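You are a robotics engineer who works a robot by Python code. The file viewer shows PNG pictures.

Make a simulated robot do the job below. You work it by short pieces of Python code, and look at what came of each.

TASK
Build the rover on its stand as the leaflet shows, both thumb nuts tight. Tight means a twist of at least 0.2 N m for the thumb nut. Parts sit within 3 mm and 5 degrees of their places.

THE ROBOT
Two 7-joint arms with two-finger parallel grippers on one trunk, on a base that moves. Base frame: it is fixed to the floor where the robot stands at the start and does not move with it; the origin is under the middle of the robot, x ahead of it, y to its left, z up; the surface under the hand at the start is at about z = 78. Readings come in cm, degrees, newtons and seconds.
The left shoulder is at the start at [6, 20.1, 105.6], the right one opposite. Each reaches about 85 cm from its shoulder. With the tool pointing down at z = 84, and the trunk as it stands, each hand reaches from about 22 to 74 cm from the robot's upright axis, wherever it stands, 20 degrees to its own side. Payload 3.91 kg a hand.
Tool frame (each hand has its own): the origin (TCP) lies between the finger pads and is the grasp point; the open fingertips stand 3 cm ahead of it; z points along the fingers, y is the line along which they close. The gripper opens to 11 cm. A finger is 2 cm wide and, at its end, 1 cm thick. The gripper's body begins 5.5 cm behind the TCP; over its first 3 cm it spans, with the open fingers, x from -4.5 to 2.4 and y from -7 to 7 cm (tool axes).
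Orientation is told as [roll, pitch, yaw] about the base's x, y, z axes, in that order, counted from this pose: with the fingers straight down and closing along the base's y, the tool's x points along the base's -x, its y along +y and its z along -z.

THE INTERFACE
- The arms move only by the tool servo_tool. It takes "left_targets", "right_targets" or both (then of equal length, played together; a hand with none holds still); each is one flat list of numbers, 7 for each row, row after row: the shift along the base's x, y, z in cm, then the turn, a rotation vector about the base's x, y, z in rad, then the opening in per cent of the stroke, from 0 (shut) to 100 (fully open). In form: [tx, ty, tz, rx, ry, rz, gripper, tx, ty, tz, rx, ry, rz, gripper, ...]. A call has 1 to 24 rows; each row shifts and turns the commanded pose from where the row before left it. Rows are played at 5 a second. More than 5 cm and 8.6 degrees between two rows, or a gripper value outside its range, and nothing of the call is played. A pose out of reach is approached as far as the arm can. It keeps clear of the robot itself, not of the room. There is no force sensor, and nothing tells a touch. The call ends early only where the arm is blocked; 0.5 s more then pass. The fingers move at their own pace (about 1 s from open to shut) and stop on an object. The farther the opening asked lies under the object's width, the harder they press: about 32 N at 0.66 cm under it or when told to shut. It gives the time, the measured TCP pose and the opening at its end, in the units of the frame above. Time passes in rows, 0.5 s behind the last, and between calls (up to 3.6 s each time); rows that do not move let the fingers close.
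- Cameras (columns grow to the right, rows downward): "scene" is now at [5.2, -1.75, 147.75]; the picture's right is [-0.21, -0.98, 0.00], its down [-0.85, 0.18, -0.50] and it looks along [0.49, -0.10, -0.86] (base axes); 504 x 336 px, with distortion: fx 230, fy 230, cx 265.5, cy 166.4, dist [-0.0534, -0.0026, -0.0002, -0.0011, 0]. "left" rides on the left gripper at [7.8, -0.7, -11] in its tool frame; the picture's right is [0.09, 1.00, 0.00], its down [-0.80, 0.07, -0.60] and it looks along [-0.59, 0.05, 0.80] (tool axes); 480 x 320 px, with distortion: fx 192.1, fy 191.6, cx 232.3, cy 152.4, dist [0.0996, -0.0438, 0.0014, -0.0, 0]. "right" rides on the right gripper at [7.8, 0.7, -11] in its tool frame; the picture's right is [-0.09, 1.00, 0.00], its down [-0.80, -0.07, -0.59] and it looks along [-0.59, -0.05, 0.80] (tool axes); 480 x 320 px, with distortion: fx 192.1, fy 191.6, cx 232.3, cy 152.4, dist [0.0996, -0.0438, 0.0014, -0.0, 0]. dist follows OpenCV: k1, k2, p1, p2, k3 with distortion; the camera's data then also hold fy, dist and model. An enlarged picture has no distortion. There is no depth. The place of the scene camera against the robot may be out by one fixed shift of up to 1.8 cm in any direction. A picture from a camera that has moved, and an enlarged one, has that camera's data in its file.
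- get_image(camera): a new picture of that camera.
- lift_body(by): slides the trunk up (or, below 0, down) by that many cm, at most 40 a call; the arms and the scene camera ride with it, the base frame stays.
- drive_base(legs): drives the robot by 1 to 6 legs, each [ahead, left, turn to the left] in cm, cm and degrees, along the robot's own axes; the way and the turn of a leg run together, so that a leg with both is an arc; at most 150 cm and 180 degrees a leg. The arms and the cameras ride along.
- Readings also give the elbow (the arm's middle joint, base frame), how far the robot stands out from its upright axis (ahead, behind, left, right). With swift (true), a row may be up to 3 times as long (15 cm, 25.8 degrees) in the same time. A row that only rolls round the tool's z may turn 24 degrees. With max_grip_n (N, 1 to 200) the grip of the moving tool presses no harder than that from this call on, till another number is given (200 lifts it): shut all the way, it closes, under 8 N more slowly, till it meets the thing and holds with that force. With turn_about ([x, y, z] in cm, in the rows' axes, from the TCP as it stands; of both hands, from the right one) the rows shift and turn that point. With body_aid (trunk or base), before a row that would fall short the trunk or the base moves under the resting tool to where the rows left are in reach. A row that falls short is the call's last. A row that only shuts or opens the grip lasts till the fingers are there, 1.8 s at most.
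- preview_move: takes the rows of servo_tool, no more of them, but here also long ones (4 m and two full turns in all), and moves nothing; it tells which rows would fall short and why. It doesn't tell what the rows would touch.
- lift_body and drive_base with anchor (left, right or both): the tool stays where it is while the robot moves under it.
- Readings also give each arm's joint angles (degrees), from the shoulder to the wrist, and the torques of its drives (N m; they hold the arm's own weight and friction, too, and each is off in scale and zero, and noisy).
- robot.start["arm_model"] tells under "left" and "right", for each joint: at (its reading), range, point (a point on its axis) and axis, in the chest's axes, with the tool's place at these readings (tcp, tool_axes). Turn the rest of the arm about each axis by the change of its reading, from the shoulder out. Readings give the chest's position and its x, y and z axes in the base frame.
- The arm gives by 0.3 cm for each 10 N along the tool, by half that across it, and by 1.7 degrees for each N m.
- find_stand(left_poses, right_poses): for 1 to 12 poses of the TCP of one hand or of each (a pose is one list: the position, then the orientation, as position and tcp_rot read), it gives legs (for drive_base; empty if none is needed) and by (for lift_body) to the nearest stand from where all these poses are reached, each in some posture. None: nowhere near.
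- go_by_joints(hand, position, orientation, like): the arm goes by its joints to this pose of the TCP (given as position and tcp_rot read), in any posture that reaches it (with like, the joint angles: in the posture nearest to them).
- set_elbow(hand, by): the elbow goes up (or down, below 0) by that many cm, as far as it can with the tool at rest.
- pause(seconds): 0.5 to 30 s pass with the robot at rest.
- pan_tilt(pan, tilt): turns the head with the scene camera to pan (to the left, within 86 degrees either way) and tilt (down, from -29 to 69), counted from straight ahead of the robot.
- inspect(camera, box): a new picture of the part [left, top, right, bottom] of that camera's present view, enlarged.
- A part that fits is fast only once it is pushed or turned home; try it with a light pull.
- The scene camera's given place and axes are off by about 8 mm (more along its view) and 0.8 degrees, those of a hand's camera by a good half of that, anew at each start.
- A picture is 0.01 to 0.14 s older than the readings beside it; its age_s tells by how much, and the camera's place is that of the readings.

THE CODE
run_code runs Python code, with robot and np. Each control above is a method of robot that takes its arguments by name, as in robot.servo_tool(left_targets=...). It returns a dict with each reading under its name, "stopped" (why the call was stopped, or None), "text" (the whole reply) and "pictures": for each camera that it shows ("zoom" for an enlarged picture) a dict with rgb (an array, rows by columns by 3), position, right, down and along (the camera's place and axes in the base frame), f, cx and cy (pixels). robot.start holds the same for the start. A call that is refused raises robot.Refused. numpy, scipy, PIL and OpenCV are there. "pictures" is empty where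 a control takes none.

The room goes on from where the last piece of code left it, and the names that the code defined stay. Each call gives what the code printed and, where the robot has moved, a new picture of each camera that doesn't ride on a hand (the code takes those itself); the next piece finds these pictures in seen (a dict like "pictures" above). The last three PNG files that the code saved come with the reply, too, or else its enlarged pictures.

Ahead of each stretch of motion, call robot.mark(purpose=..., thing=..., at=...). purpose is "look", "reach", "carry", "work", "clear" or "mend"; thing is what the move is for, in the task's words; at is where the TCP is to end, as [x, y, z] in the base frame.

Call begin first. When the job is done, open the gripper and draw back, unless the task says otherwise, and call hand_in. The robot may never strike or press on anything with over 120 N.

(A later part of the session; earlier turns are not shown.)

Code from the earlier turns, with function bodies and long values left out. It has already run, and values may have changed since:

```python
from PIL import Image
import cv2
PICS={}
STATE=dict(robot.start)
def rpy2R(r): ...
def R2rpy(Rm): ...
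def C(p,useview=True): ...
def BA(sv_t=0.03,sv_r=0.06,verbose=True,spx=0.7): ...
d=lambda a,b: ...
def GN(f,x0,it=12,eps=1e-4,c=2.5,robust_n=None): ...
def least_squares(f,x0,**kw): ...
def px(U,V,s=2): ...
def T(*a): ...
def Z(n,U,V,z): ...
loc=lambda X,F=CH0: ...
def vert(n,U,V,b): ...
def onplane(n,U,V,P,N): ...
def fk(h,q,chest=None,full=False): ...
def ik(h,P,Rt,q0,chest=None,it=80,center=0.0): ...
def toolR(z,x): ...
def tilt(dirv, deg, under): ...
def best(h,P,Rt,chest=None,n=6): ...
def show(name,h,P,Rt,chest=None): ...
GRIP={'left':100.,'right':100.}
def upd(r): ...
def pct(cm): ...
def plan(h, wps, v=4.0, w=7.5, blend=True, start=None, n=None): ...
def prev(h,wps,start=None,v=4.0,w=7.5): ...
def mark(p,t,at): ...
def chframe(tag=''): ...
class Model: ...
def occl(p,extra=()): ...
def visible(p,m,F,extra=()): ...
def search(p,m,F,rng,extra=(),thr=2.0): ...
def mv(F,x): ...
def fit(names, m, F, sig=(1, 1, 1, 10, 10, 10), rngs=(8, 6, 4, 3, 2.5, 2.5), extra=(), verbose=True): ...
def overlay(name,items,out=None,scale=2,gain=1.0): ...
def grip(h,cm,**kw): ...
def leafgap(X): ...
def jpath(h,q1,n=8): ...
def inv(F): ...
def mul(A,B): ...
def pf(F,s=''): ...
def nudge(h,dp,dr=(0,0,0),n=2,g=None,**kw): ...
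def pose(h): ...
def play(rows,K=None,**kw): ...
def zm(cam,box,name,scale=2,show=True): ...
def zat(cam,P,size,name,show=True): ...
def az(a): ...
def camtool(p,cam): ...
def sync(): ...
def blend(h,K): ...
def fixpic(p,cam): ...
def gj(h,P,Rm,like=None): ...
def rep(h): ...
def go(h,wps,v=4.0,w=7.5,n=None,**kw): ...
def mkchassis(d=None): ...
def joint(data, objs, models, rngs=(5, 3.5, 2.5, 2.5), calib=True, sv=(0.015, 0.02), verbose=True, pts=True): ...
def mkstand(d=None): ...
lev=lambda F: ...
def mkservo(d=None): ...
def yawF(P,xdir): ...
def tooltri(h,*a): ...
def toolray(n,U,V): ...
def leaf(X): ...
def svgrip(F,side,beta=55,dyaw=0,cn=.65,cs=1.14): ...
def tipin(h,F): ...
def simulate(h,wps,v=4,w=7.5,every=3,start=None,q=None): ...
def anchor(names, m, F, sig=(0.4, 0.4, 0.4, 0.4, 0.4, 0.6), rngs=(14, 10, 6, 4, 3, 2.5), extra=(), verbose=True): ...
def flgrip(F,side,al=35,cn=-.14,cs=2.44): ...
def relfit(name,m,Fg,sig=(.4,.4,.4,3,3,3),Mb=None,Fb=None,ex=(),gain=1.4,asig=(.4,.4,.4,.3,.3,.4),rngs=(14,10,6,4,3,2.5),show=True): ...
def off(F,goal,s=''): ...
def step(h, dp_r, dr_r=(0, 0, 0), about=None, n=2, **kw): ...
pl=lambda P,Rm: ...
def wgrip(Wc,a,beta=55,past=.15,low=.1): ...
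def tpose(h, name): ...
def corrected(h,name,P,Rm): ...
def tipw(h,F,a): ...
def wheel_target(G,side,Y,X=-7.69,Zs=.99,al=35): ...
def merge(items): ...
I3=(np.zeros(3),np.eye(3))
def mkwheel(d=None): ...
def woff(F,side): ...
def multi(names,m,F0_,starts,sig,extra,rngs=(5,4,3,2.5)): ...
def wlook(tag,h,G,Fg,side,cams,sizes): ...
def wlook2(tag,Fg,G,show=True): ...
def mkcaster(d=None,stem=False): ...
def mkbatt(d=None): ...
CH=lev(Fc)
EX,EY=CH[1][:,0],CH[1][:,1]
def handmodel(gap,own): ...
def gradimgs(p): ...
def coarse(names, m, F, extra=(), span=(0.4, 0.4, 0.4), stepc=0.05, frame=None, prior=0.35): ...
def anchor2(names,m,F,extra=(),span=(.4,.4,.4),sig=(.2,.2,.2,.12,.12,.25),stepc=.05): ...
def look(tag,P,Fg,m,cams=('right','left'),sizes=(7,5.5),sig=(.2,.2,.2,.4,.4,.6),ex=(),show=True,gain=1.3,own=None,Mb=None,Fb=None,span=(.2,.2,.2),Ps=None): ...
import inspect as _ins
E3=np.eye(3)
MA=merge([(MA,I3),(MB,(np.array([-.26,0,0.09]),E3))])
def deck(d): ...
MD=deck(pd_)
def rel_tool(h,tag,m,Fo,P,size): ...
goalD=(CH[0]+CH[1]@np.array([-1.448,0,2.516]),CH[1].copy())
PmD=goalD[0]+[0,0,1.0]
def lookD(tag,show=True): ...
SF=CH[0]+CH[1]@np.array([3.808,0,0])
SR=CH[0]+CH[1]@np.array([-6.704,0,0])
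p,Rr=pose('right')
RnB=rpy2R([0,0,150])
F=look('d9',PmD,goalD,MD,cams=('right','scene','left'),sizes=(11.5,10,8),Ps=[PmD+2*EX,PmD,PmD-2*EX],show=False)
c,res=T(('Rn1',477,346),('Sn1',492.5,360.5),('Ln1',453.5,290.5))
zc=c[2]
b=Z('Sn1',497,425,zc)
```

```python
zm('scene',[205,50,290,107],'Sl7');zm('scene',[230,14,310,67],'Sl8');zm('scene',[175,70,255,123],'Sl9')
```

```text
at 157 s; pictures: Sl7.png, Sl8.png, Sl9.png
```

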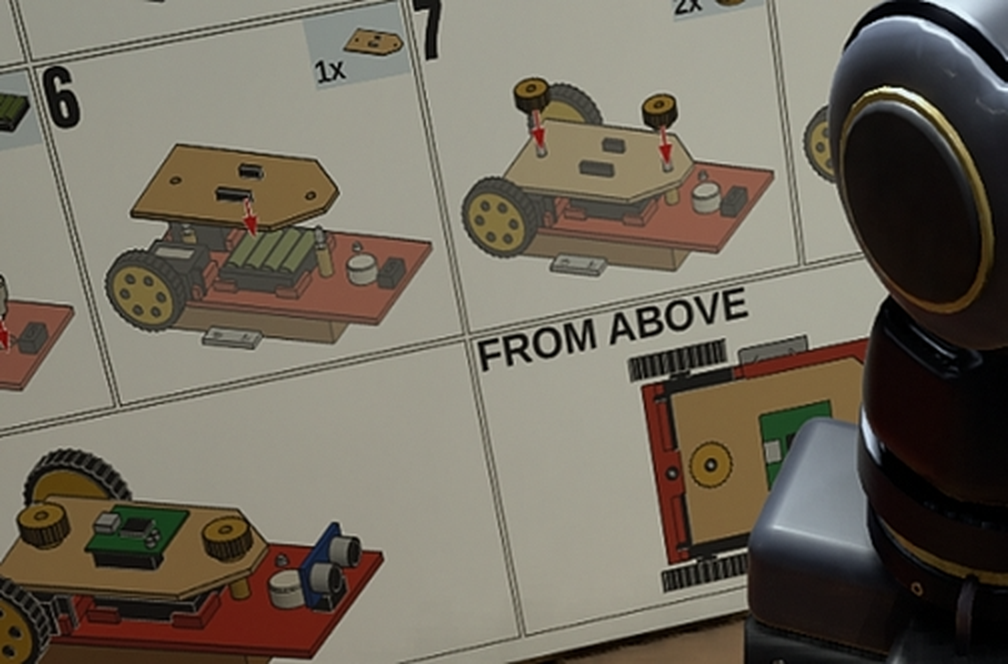

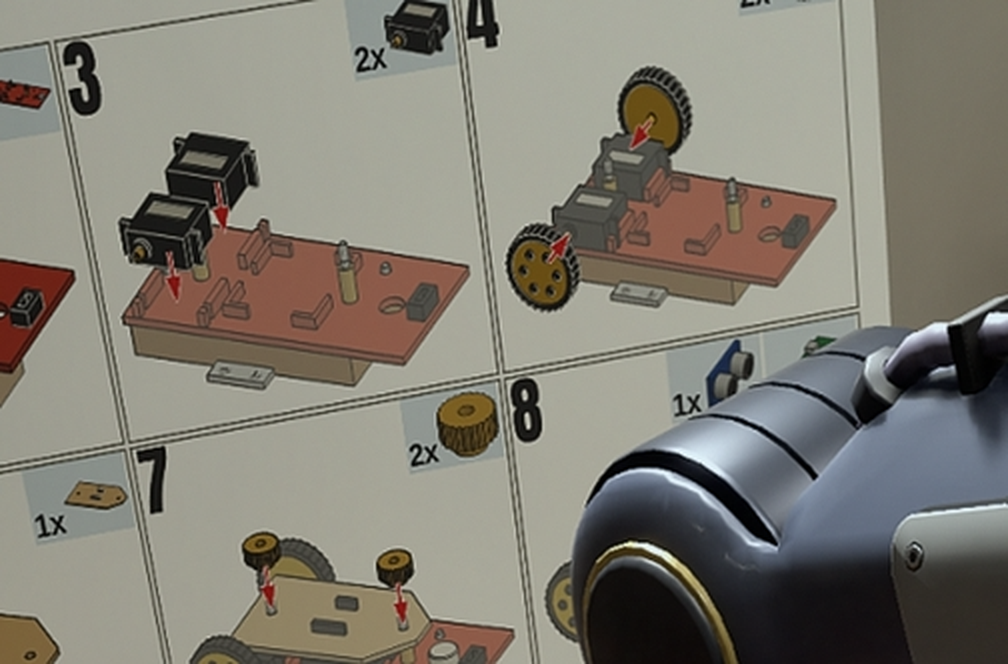

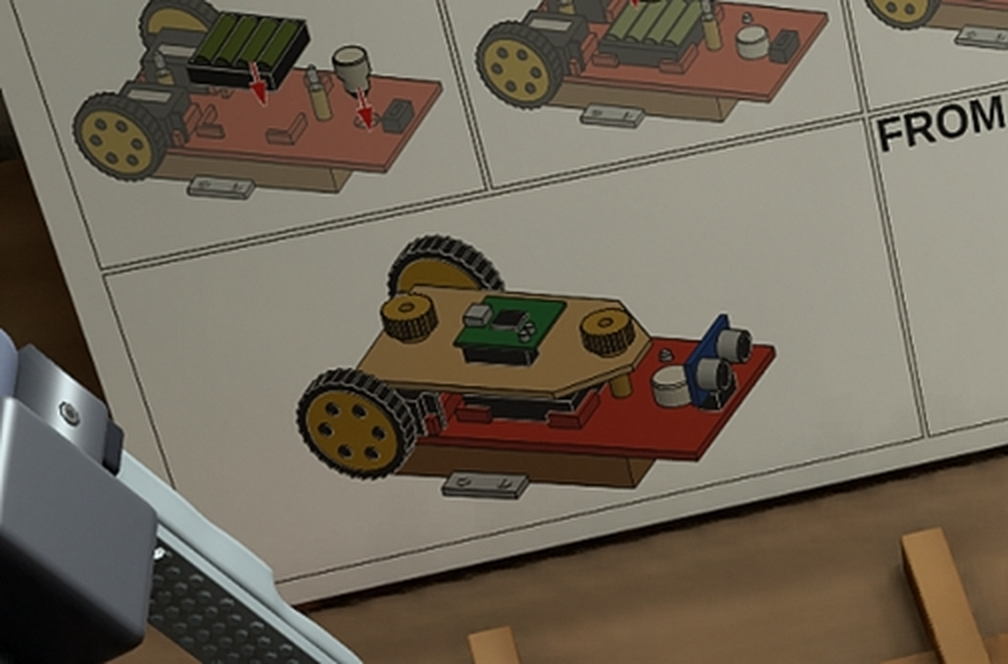

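```python
MN=Model();MN.cyl([0,0,0],1.225,-1.0,0,sil=True,ends=(0,1));MN.circ([0,0,0],.332,n=60);MN.cyls.append((np.zeros(3),.62,-1.5,-1.0,2))
FN=(np.array([49.177,-16.438,79.41]),np.eye(3))
FN=fit(['Rn1','Sn1'],MN,FN,sig=(.2,.2,.2,.01,.01,.01),rngs=(5,4,3));pf(FN)
FNr=fit(['Rn1'],MN,FN,sig=(.2,.2,.01,.01,.01,.01),rngs=(5,4,3));pf(FNr)
overlay('Rn1',[(MN,FNr)],gain=2)
mark('reach','thumb nut',FNr[0]+[0,0,1.75])
go('right',[(FNr[0]+[0,0,1.85],RnB,3.6)],v=1.2)
def nut_in_tool(h,tag,FN,fixz=True):
    n=h[0].upper()+tag;zat(h,FN[0],4,n,show=False);zat('scene',FN[0],4,'S'+tag,show=False)
    G=coarse([n],MN,FN,(),(.4,.4,0),.05);G=fit([n],MN,G,sig=(.2,.2,.01 if fixz else .2,.01,.01,.01),rngs=(6,4,3))
    overlay(n,[(MN,G)],gain=1.8);Tl=camtool(PICS[n],h) if False else pose(h)
    print('nut in tool',(Tl[1].T@(G[0]-Tl[0])).round(3),'world',G[0].round(3));return G
sync();FN2=nut_in_tool('right','n2',FNr)
```

```text
fit ['Rn1', 'Sn1'] n 434 med px 0.65 moved [ 0.     0.011 -0.001  0.    -0.     0.   ] sd [0.003 0.003 0.006 0.01  0.01  0.01 ]
 [ 49.177 -16.427  79.409] [ 0. -0.  0.]
fit ['Rn1'] n 215 med px 0.61 moved [ 0.005  0.017  0.001 -0.    -0.    -0.   ] sd [0.005 0.004 0.01  0.01  0.01  0.01 ]
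 [ 49.183 -16.41   79.409] [ 0. -0. -0.]
right t 158.5 [ 49.17 -16.42  81.39] [ -0.36  -0.23 149.85] gap 3.6 q [-0.6, 38.5, 9.5, 95.9, -32.2, 53.6, -120.5] tq [-5.7, -9.76, 3.85, -4.56, -0.01, -0.02, -0.1] chest [0.26, -0.04, 95.56]
   err [ 0.01   0.012 -0.127] [-0.425 -0.024  0.154]
fit ['Rn2'] n 217 med px 0.89 moved [ 0.018 -0.006  0.002 -0.    -0.    -0.   ] sd [0.006 0.005 0.01  0.01  0.01  0.01 ]
nut in tool [-0.03  -0.089  1.976] world [ 49.191 -16.316  79.411]
at 159 s; pictures: scene, Rn1.png, Rn2.png
```

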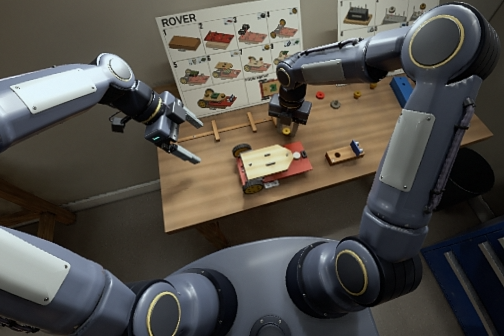

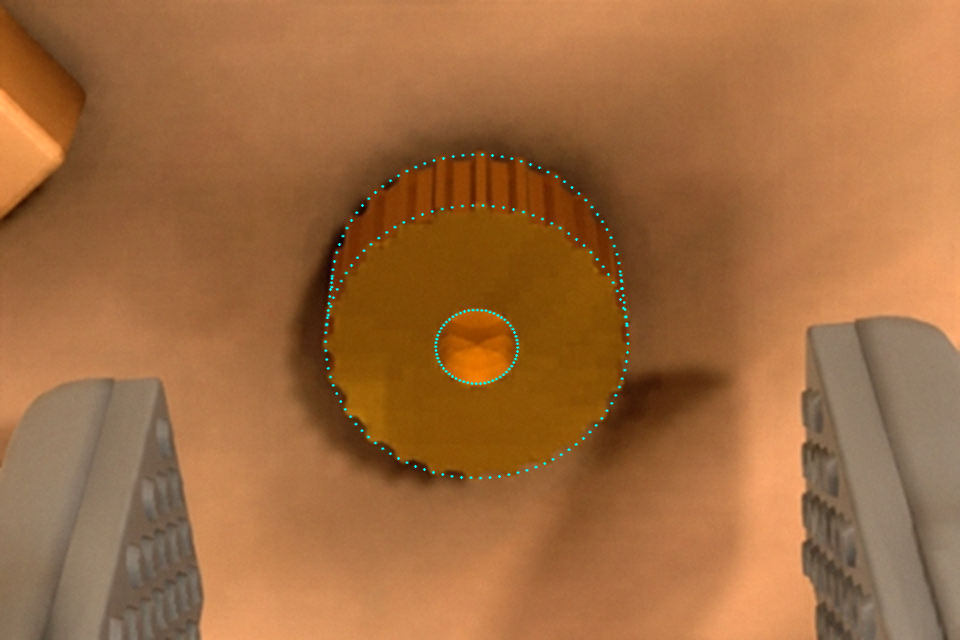

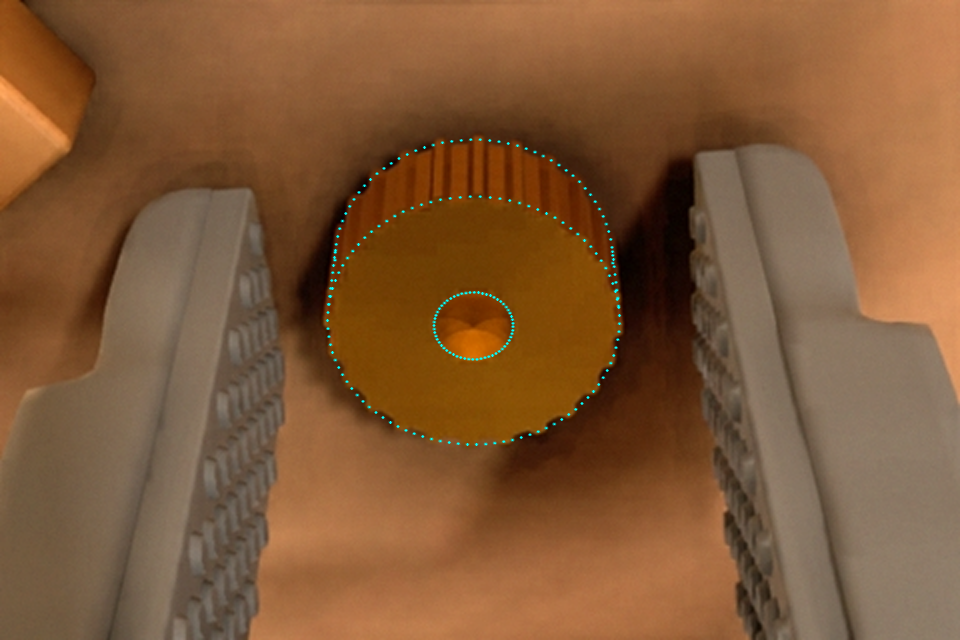

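```python
play({'right':np.array([np.r_[0,0.03,-.2,0,0,0,pct(3.0)]])});grip('right',0);sync()
FN3=nut_in_tool('right','n3',FN2)
Tl=pose('right');g_n=Tl[1].T@(FN3[0]-Tl[0])
print(STATE["right joints allow a turn about the tool's z of"])
Rs=rpy2R([0,0,198])
wps=[(Tl[0]+[0,0,3],RnB),(Tl[0]+[-1.5,.4,6.5],rpy2R([0,0,162])),(SF+[3,-.8,8.6],rpy2R([0,0,190])),(SF+[0,0,8.3],Rs),(SF+[0,0,7.4],Rs)]
prev('right',wps,v=2.6);simulate('right',wps,v=2.6)
```

```text
right t 160.3 [ 49.18 -16.2   81.2 ] [ -0.41   0.08 150.28] gap 2.37 q [-0.8, 38.7, 9.4, 96.2, -32.6, 52.9, -120.4] tq [-5.93, -9.72, 4.17, -4.66, 0.03, 0.08, -0.11] chest [0.26, -0.04, 95.56]
fit ['Rn3'] n 213 med px 0.65 moved [ 0.001  0.01   0.    -0.    -0.    -0.   ] sd [0.006 0.005 0.01  0.01  0.01  0.01 ]
nut in tool [-0.024 -0.029  1.792] world [ 49.177 -16.157  79.412]
[360.0, -60.0]
every row is in reach
0 [ 49.2 -16.2  82.1] [  -1.   38.   10.   95.  -32.   54. -121.] e 0.01 elbow [ 27. -29. 121.] minz 79.1 leaf 9.9
3 [ 47.6 -15.8  87.7] [  -0.   32.   15.   96.  -31.   62. -132.] e 0.0 elbow [ 24. -30. 123.] minz 84.7 leaf 13.5
6 [ 43.  -14.7  88.9] [   1.   26.   21.  105.  -32.   62. -146.] e 0.0 elbow [ 21. -31. 124.] minz 85.9 leaf 18.1
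9 [ 38.1 -13.4  88.8] [   3.   21.   26.  114.  -32.   60. -156.] e 0.0 elbow [ 18. -32. 125.] minz 85.8 leaf 22.0
10 [ 38.1 -13.4  88.1] [   3.   22.   26.  115.  -33.   59. -155.] e 0.01 elbow [ 19. -32. 125.] minz 85.1 leaf 21.7
at 160 s; pictures: scene, Rn3.png
```

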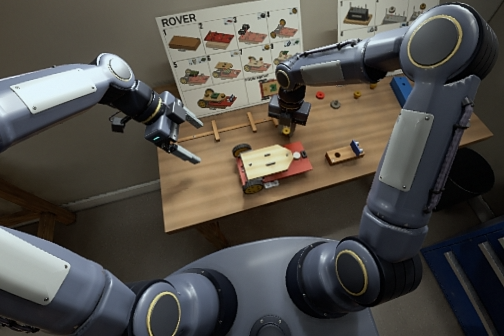

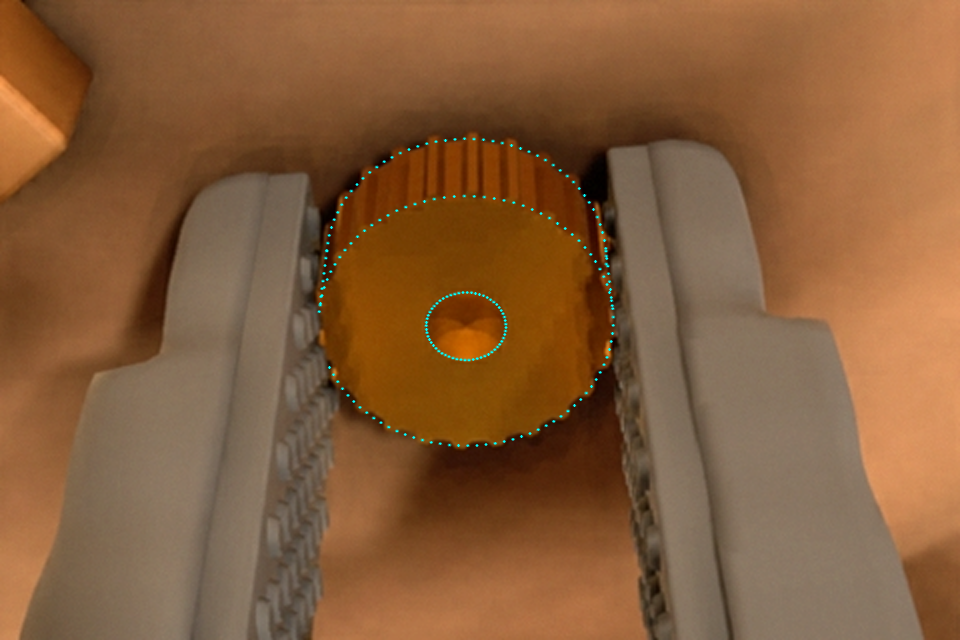

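```python
FDk=(CH[0]+CH[1]@np.array([-1.448-.06,0.005,2.505]),CH[1].copy())
zat('scene',FDk[0],8.5,'Sk1',show=False);zat('left',FDk[0]-EX,7,'Lk1',show=False)
for n in('Sk1','Lk1','Rd9'): anchor2([n],MD,FDk,extra=[(MA,CH)])
MS=Model();MS.cyl([0,0,0],.3,-.85,-.14,sil=True,ends=());MS.circ([0,0,0],.19,n=24)
STUD={}
for nm,X in(('F',3.808),('R',-6.704)):
    G=(CH[0]+CH[1]@np.array([X,0,3.52]),CH[1].copy())
    G=fit(['Sk1','Lk1','Rd9'],MS,G,sig=(.2,.2,.2,.01,.01,.01),rngs=(4,3,2.5));STUD[nm]=G;print(nm,loc(G[0],CH))
for n in('Sk1','Lk1','Rd9'): overlay(n,[(MS,STUD['F']),(MS,STUD['R']),(MD,FDk)],gain=1.0)
```

```text
fit ['Sk1', 'Lk1', 'Rd9'] n 101 med px 0.26 moved [ 0.025 -0.012  0.002 -0.    -0.     0.   ] sd [0.01  0.009 0.014 0.01  0.01  0.01 ]
F [ 3.833 -0.012  3.522]
fit ['Sk1', 'Lk1', 'Rd9'] n 101 med px 0.32 moved [ 0.049 -0.006 -0.005 -0.     0.    -0.   ] sd [0.01  0.008 0.011 0.01  0.01  0.01 ]
R [-6.655 -0.006  3.515]
at 160 s; pictures: Sk1.png, Lk1.png, Rd9.png
```

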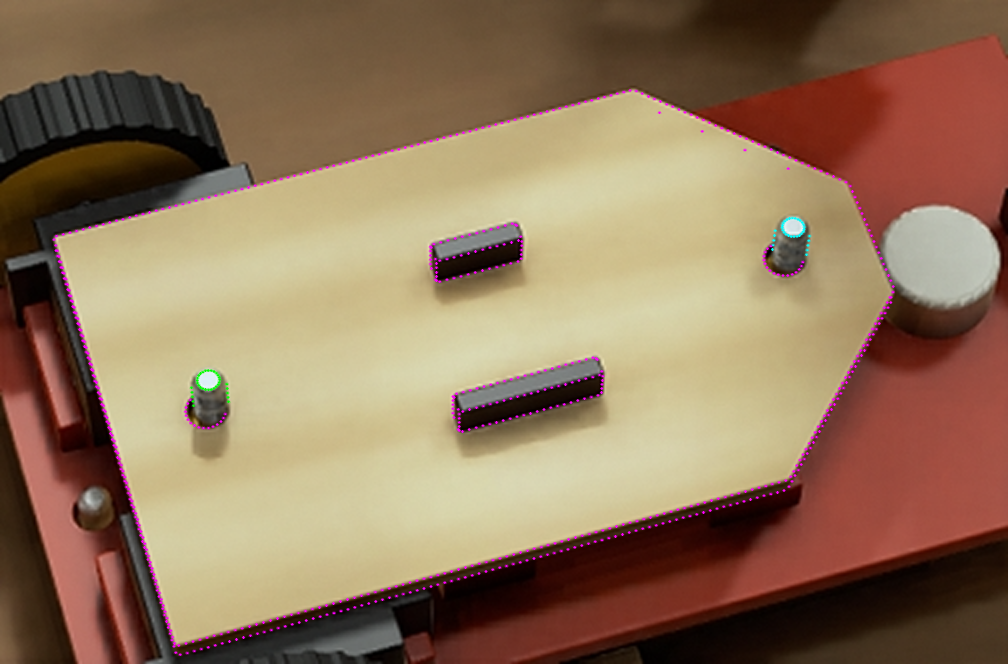

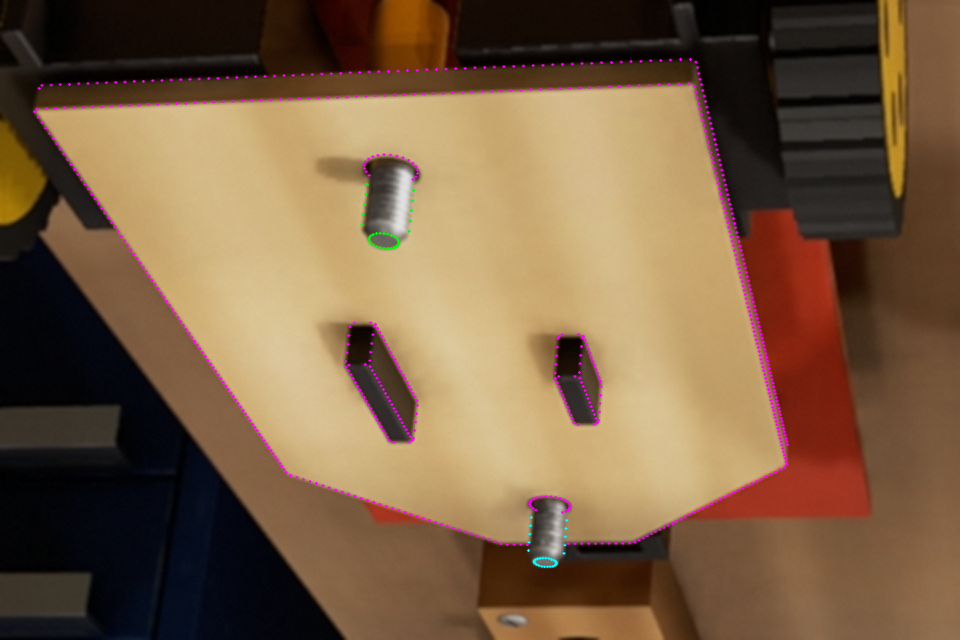

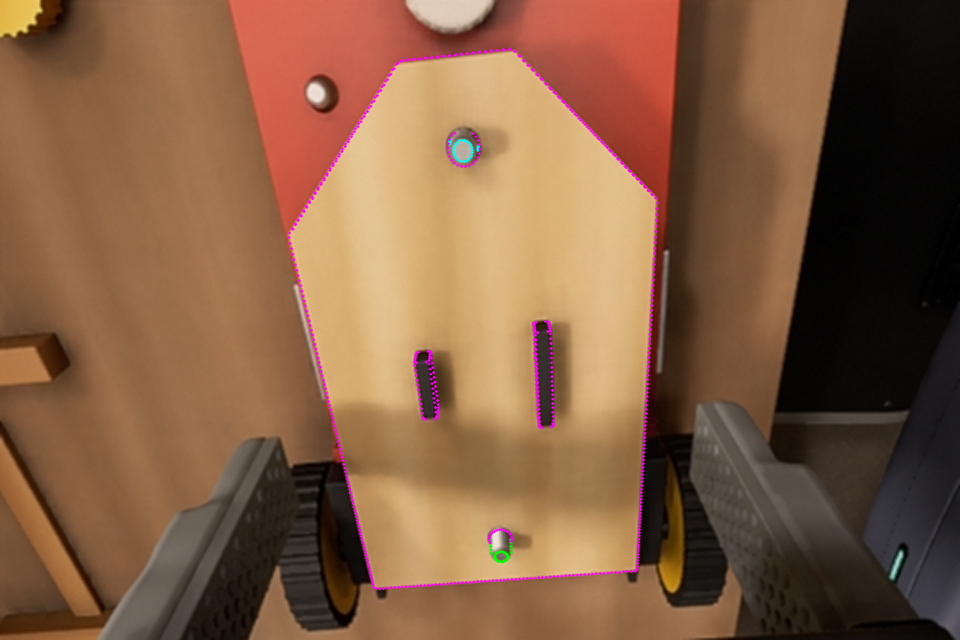

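```python
MA0=MA
MA=merge([(MA0,I3),(MD,(np.array([-1.543,.008,2.505]),E3))])
SF=CH[0]+CH[1]@np.array([3.80,0,0]);SR=CH[0]+CH[1]@np.array([-6.69,0,0])
mark('carry','thumb nut',SF+[0,0,6.6])
go('right',wps,v=2.6)
def lookN(h,tag,S,cams,sizes,show=True,held=True,zg=None):
    Tl=pose(h)
    Fg=(Tl[0]+Tl[1]@g_n,np.eye(3)) if held else (S+[0,0,zg],np.eye(3))
    F=look(tag,S+[0,0,3.5]+(CH[0]-S)*.25,Fg,MN,cams=cams,sizes=sizes,sig=(.2,.2,.2,.01,.01,.01),own=h if held else None,show=False,span=(.25,.25,.25))
    d=CH[1].T@(F[0]-S);print('nut top vs stud',d.round(3),' bottom above deck',round(d[2]-1.5-2.505,3))
    if show:
        for c in cams:
            n=c[0].upper()+'v';zat(c,F[0]-[0,0,.8],3.5,n,show=False);overlay(n,[(MN,F),(MA,CH)],gain=1.4)
    return F,d
F,d=lookN('right','n4',SF,('right','scene','left'),(10,9,8))
```

```text
right t 162.9 [ 38.03 -13.62  87.99] [   0.15   -0.06 -162.25] gap 2.37 q [1.2, 21.0, 23.9, 114.9, -32.3, 58.3, -155.7] tq [-4.56, -7.01, 3.64, -4.28, -0.01, -0.06, 0.02] chest [0.24, -0.04, 95.56]
   err [0.028 0.175 0.142] [ 0.167 -0.014  0.255]
   right view corr [-0.084 -0.011  0.086  0.015  0.239  0.11 ]
   scene view corr [-0.206 -0.079  0.051 -0.02   0.144  0.222]
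   left view corr [ 0.255 -0.157  0.118  0.068 -0.012  0.065]
fit ['Rn4', 'Sn4', 'Ln4'] n 401 med px 0.4 moved [0.011 0.011 0.012 0.    0.    0.   ] sd [0.005 0.005 0.007 0.01  0.01  0.01 ]
nut top vs stud [0.131 0.006 5.551]  bottom above deck 1.546
at 163 s; pictures: scene, Rv.png, Sv.png, Lv.png
```

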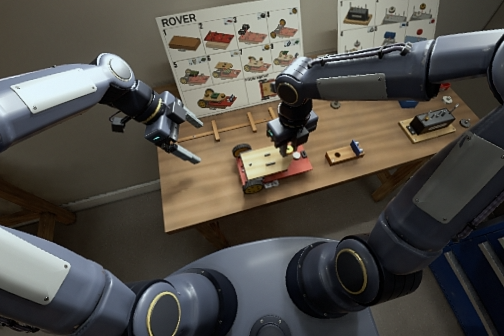

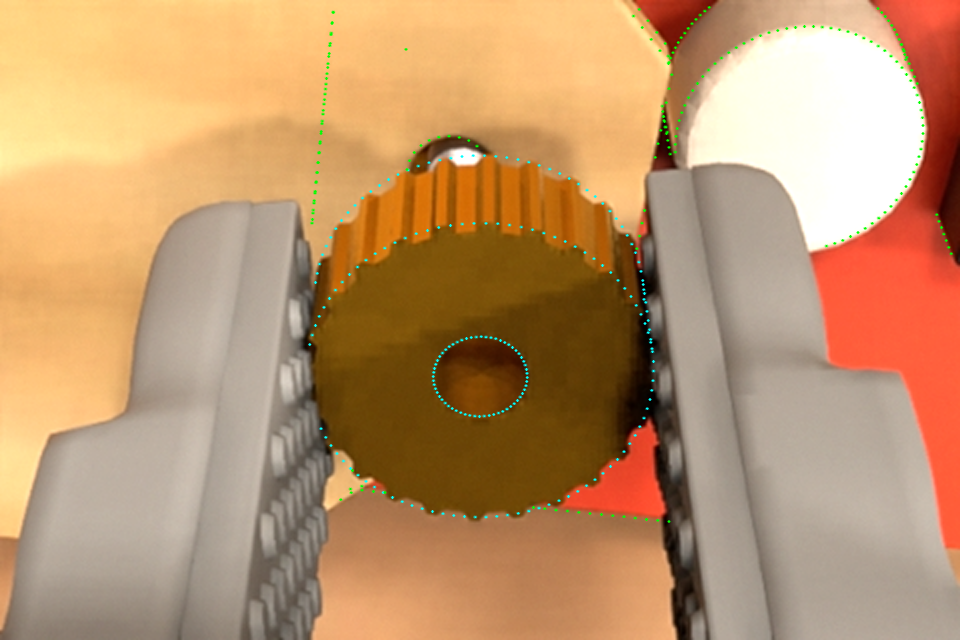

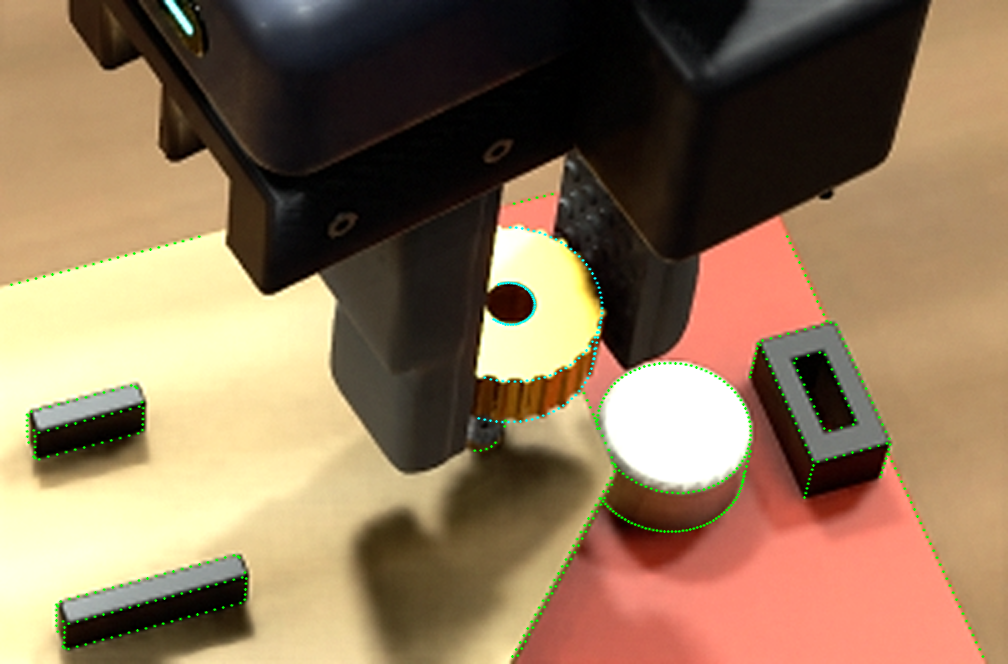

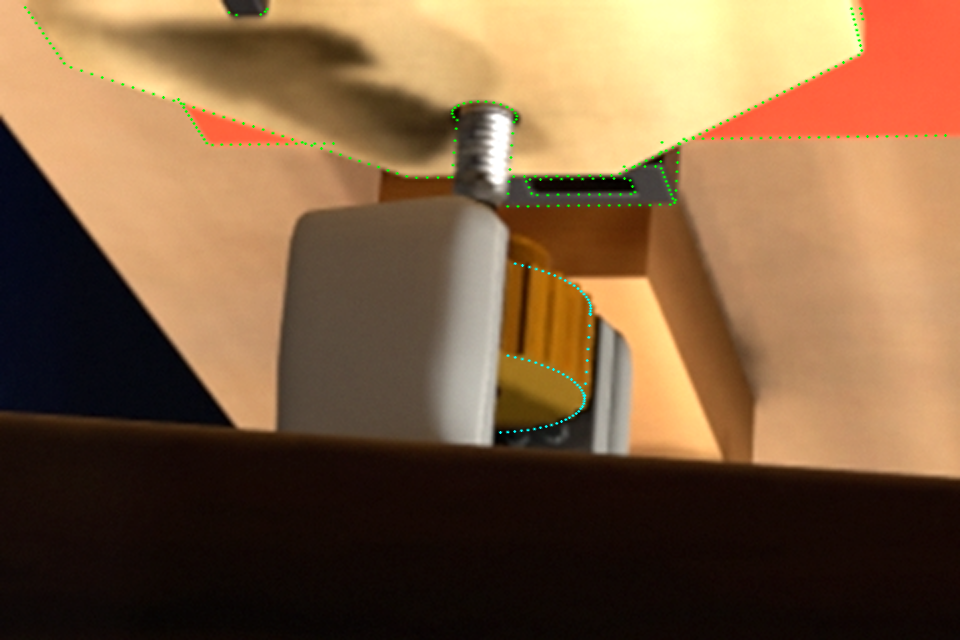

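```python
step('right',[-0.09,0,-0.42],n=2)
F,d=lookN('right','n5',SF,('right','scene','left'),(10,9,8),show=False)
```

```text
right t 163.7 [ 37.94 -13.5   87.7 ] [   0.14   -0.13 -162.33] gap 2.37 q [1.1, 21.5, 23.7, 115.2, -32.7, 57.6, -155.2] tq [-4.76, -7.02, 3.89, -4.72, 0.01, 0.09, -0.03] chest [0.23, -0.04, 95.56]
   asked [-0.09 -0.   -0.42] moved [-0.126 -0.084 -0.29 ] [-0.071 -0.005 -0.077]
   right view corr [-0.04  -0.088  0.081  0.102  0.202  0.128]
   scene view corr [-0.201 -0.078  0.048 -0.02   0.139  0.215]
   left view corr [ 0.25  -0.159  0.126  0.061 -0.02   0.047]
fit ['Rn5', 'Sn5', 'Ln5'] n 431 med px 0.47 moved [-0.008  0.005 -0.016  0.     0.     0.   ] sd [0.005 0.005 0.007 0.01  0.01  0.01 ]
nut top vs stud [ 0.033 -0.01   5.178]  bottom above deck 1.173
at 164 s; pictures: scene, 772_zoom.png, 774_zoom.png, 776_zoom.png
```

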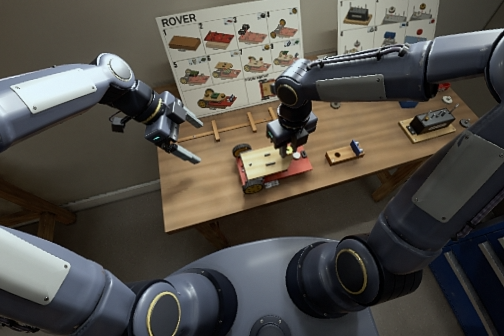

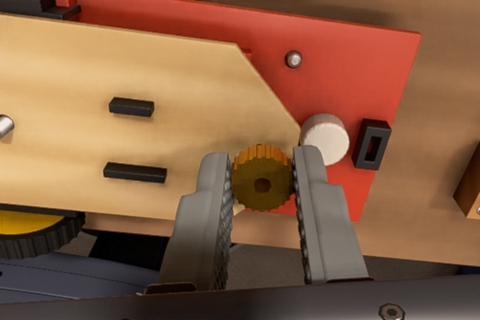

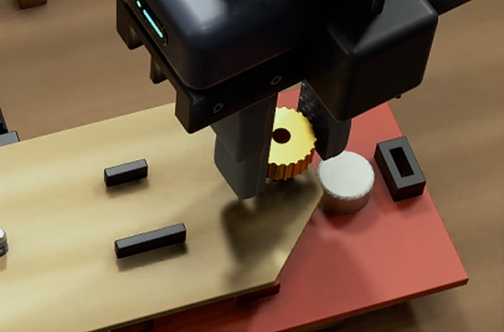

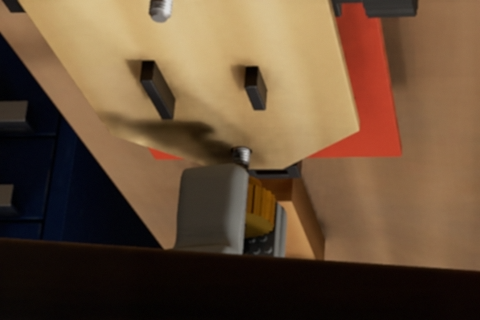

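```python
step('right',[-0.01,0,-0.45],n=3)
F,d=lookN('right','n6',SF,('right','scene','left'),(10,9,8),show=True)
```

```text
right t 164.5 [ 38.11 -13.41  87.28] [   0.11   -0.16 -162.26] gap 2.37 q [1.2, 21.9, 23.5, 115.3, -33.0, 57.1, -155.1] tq [-3.47, -7.2, 3.34, -4.44, -0.17, -0.05, -0.08] chest [0.23, -0.03, 95.57]
   asked [-0.01 -0.   -0.45] moved [-0.079  0.183 -0.416] [-0.035  0.03   0.069]
   right view corr [0.015 0.069 0.097 0.078 0.134 0.203]
   scene view corr [-0.213 -0.076  0.045 -0.017  0.148  0.23 ]
   left view corr [ 0.254 -0.149  0.118  0.07  -0.027  0.075]
fit ['Rn6', 'Sn6', 'Ln6'] n 405 med px 0.51 moved [ 0.031 -0.005  0.016 -0.     0.     0.   ] sd [0.005 0.005 0.007 0.01  0.01  0.01 ]
nut top vs stud [0.021 0.034 4.839]  bottom above deck 0.834
at 165 s; pictures: scene, Rv.png, Sv.png, Lv.png
```

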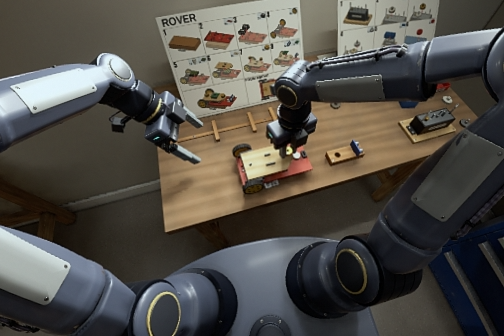

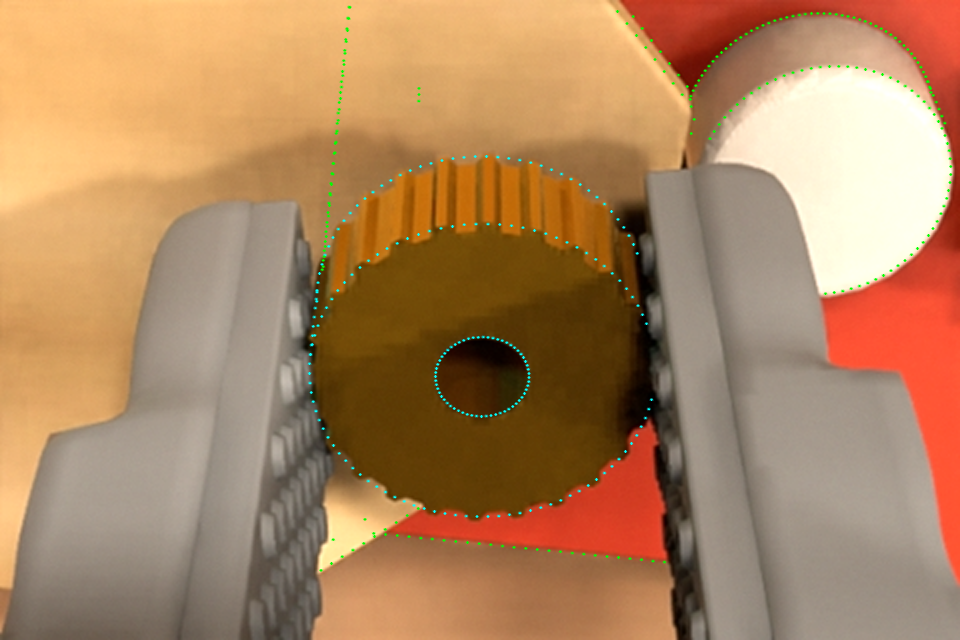

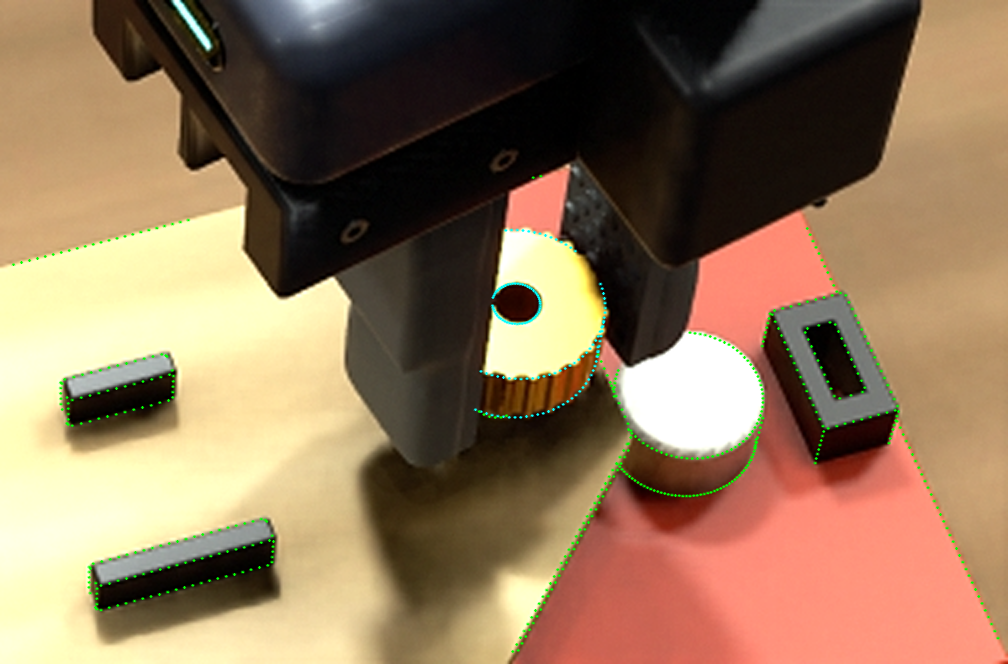

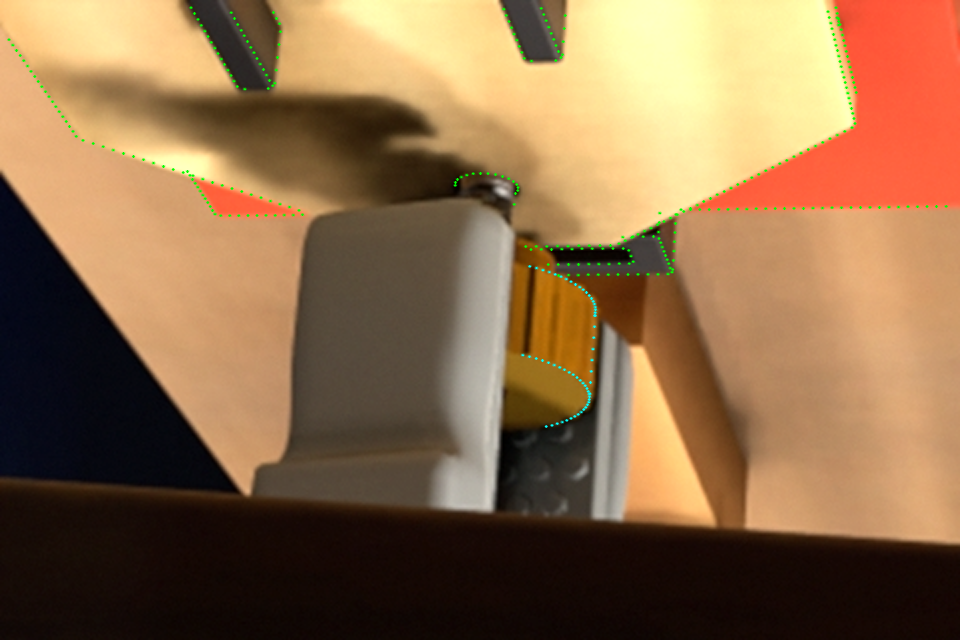

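```python
step('right',[0,-0.01,-0.35],n=3)
F,d=lookN('right','n7',SF,('right','scene','left'),(10,9,8),show=False)
```

```text
right t 165.4 [ 38.01 -13.55  86.88] [  -0.1    -0.1  -162.18] gap 2.37 q [1.4, 22.2, 23.3, 115.8, -33.3, 56.3, -154.9] tq [-3.83, -7.47, 3.9, -4.58, -0.07, 0.25, -0.06] chest [0.23, -0.03, 95.56]
   asked [ 0.   -0.01 -0.35] moved [ 0.129 -0.111 -0.396] [0.015 0.221 0.086]
   right view corr [-0.12  -0.028  0.071  0.027  0.135  0.269]
   scene view corr [-0.315 -0.049  0.058 -0.023  0.192  0.336]
   left view corr [ 0.255 -0.123  0.095  0.192 -0.035  0.046]
fit ['Rn7', 'Sn7', 'Ln7'] n 388 med px 0.45 moved [ 0.035  0.007  0.022  0.    -0.     0.   ] sd [0.005 0.006 0.007 0.01  0.01  0.01 ]
nut top vs stud [-0.011 -0.009  4.419]  bottom above deck 0.414
at 165 s; pictures: scene, 796_zoom.png, 798_zoom.png, 800_zoom.png
```

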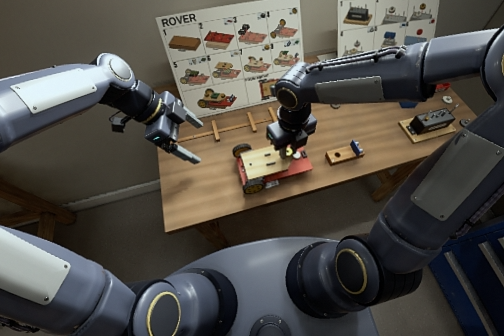

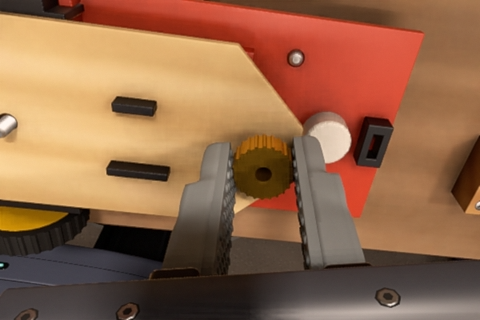

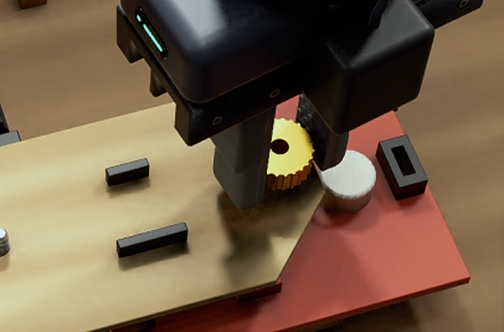

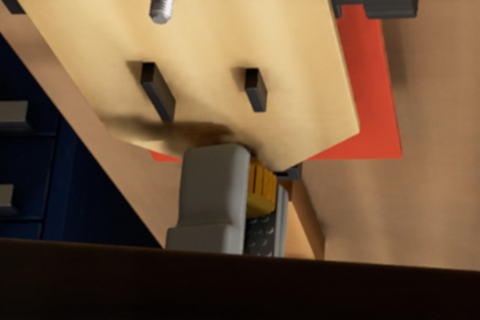

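```python
step('right',[0,0,-0.3],n=2)
F,d=lookN('right','n8',SF,('right','scene','left'),(10,9,8),show=False)
```

```text
right t 165.9 [ 38.01 -13.55  86.89] [  -0.02   -0.12 -162.19] gap 2.37 q [1.3, 22.4, 23.3, 115.7, -33.5, 56.4, -154.8] tq [-3.82, -4.97, 2.49, -4.05, -0.23, -0.57, 0.01] chest [0.18, -0.04, 95.58]
   asked [ 0.   0.  -0.3] moved [0.006 0.001 0.001] [ 0.003 -0.09  -0.011]
   right view corr [-0.127 -0.042  0.082  0.014  0.1    0.263]
   scene view corr [-0.302 -0.065  0.05  -0.022  0.166  0.27 ]
   left view corr [ 0.289 -0.191  0.067  0.069 -0.051  0.046]
fit ['Rn8', 'Sn8', 'Ln8'] n 387 med px 0.47 moved [ 0.034  0.002  0.03   0.    -0.     0.   ] sd [0.005 0.006 0.007 0.01  0.01  0.01 ]
nut top vs stud [-0.014 -0.009  4.412]  bottom above deck 0.407
at 166 s; pictures: scene, 805_zoom.png, 807_zoom.png, 809_zoom.png
```

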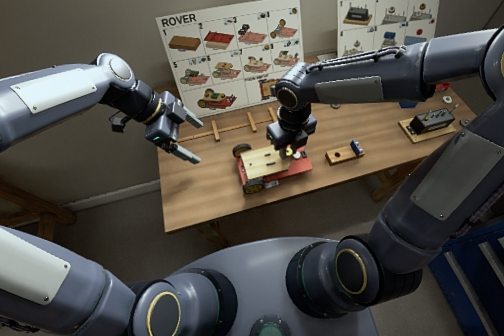

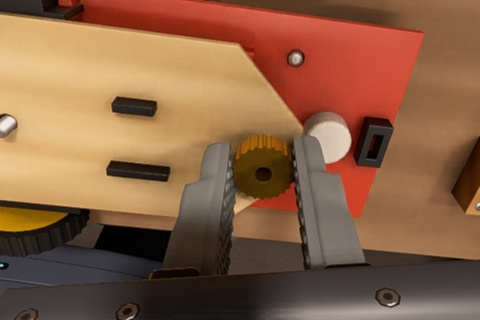

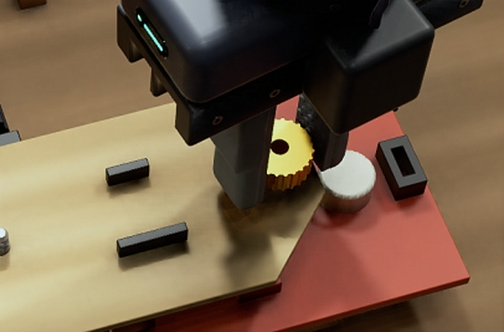

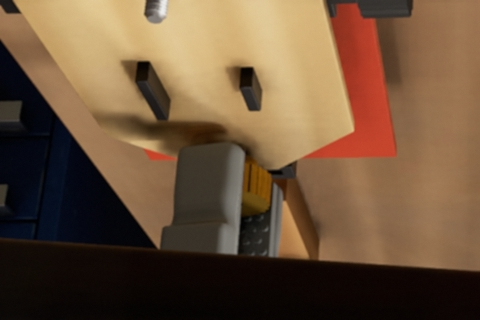

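```python
def twrows(h,deg,dz=0,per=22,g=None,axis=None):
    n=int(np.ceil(abs(deg)/per));sp=np.ones(n)
    if n>=5: n+=1;sp=np.ones(n);sp[0]=.55;sp[-1]=.45
    sp=sp/sp.sum();ax=np.array([0,0,-1.]) if axis is None else axis
    return np.array([np.r_[0,0,dz*s,ax*np.radians(deg*s),GRIP[h] if g is None else g] for s in sp])
rows=twrows('right',310,-.1)
r=robot.preview_move(right_targets=[float(x) for x in rows.ravel()]);print(r['text']);print(len(rows))
print(STATE["right joints allow a turn about the tool's z of"],STATE['right_tcp_rot'])
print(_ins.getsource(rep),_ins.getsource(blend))
```

```text
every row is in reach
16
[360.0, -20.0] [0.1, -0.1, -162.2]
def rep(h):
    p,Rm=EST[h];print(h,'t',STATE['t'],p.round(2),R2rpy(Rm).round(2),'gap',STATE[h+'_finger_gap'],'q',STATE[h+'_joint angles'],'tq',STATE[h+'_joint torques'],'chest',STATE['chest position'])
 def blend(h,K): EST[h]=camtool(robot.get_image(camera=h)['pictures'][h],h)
at 166 s; pictures: scene
```

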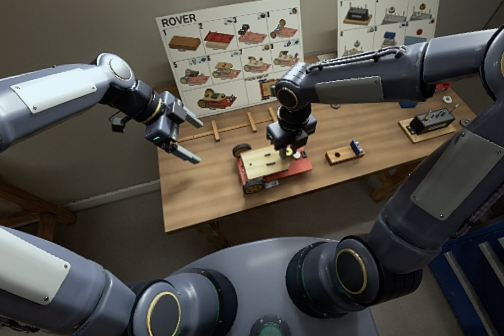

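```python
mark('work','thumb nut',pose('right')[0]-[0,0,.4])
def twist(h,deg,dz=0,per=22,**kw):
    p0,R0_=pose(h);q0=STATE[h+'_joint angles'][6]
    ax=rpy2R(STATE[h+'_tcp_rot'])[:,2]
    r=play({h:twrows(h,deg,dz,per,axis=None)},**kw);rep(h)
    print('   j7 moved',round(STATE[h+'_joint angles'][6]-q0,1),'asked',deg,'dpos',(pose(h)[0]-p0).round(2));return r
twist('right',110,0,per=19)
F,d=lookN('right','n9',SF,('right','scene','left'),(10,9,8),show=True)
```

```text
right t 167.7 [ 38.01 -13.23  86.89] [ 0.17 -0.2  88.  ] gap 2.37 q [-14.7, 21.0, 3.9, 115.6, -25.6, 52.9, -52.4] tq [-3.18, -5.11, 0.76, -3.09, -0.1, 0.07, -0.06] chest [0.2, -0.01, 95.56]
   j7 moved 102.4 asked 110 dpos [-0.    0.32 -0.  ]
   right view corr [-0.11  -0.156 -0.012  0.079  0.188 -0.232]
   scene view corr [-0.328 -0.048  0.033 -0.019  0.182  0.284]
   left view corr [ 0.279 -0.205  0.054  0.056 -0.094  0.035]
fit ['Rn9', 'Sn9', 'Ln9'] n 426 med px 0.53 moved [-0.007 -0.009  0.001  0.    -0.     0.   ] sd [0.005 0.005 0.005 0.01  0.01  0.01 ]
nut top vs stud [-0.001  0.009  4.38 ]  bottom above deck 0.375
at 168 s; pictures: scene, Rv.png, Sv.png, Lv.png
```

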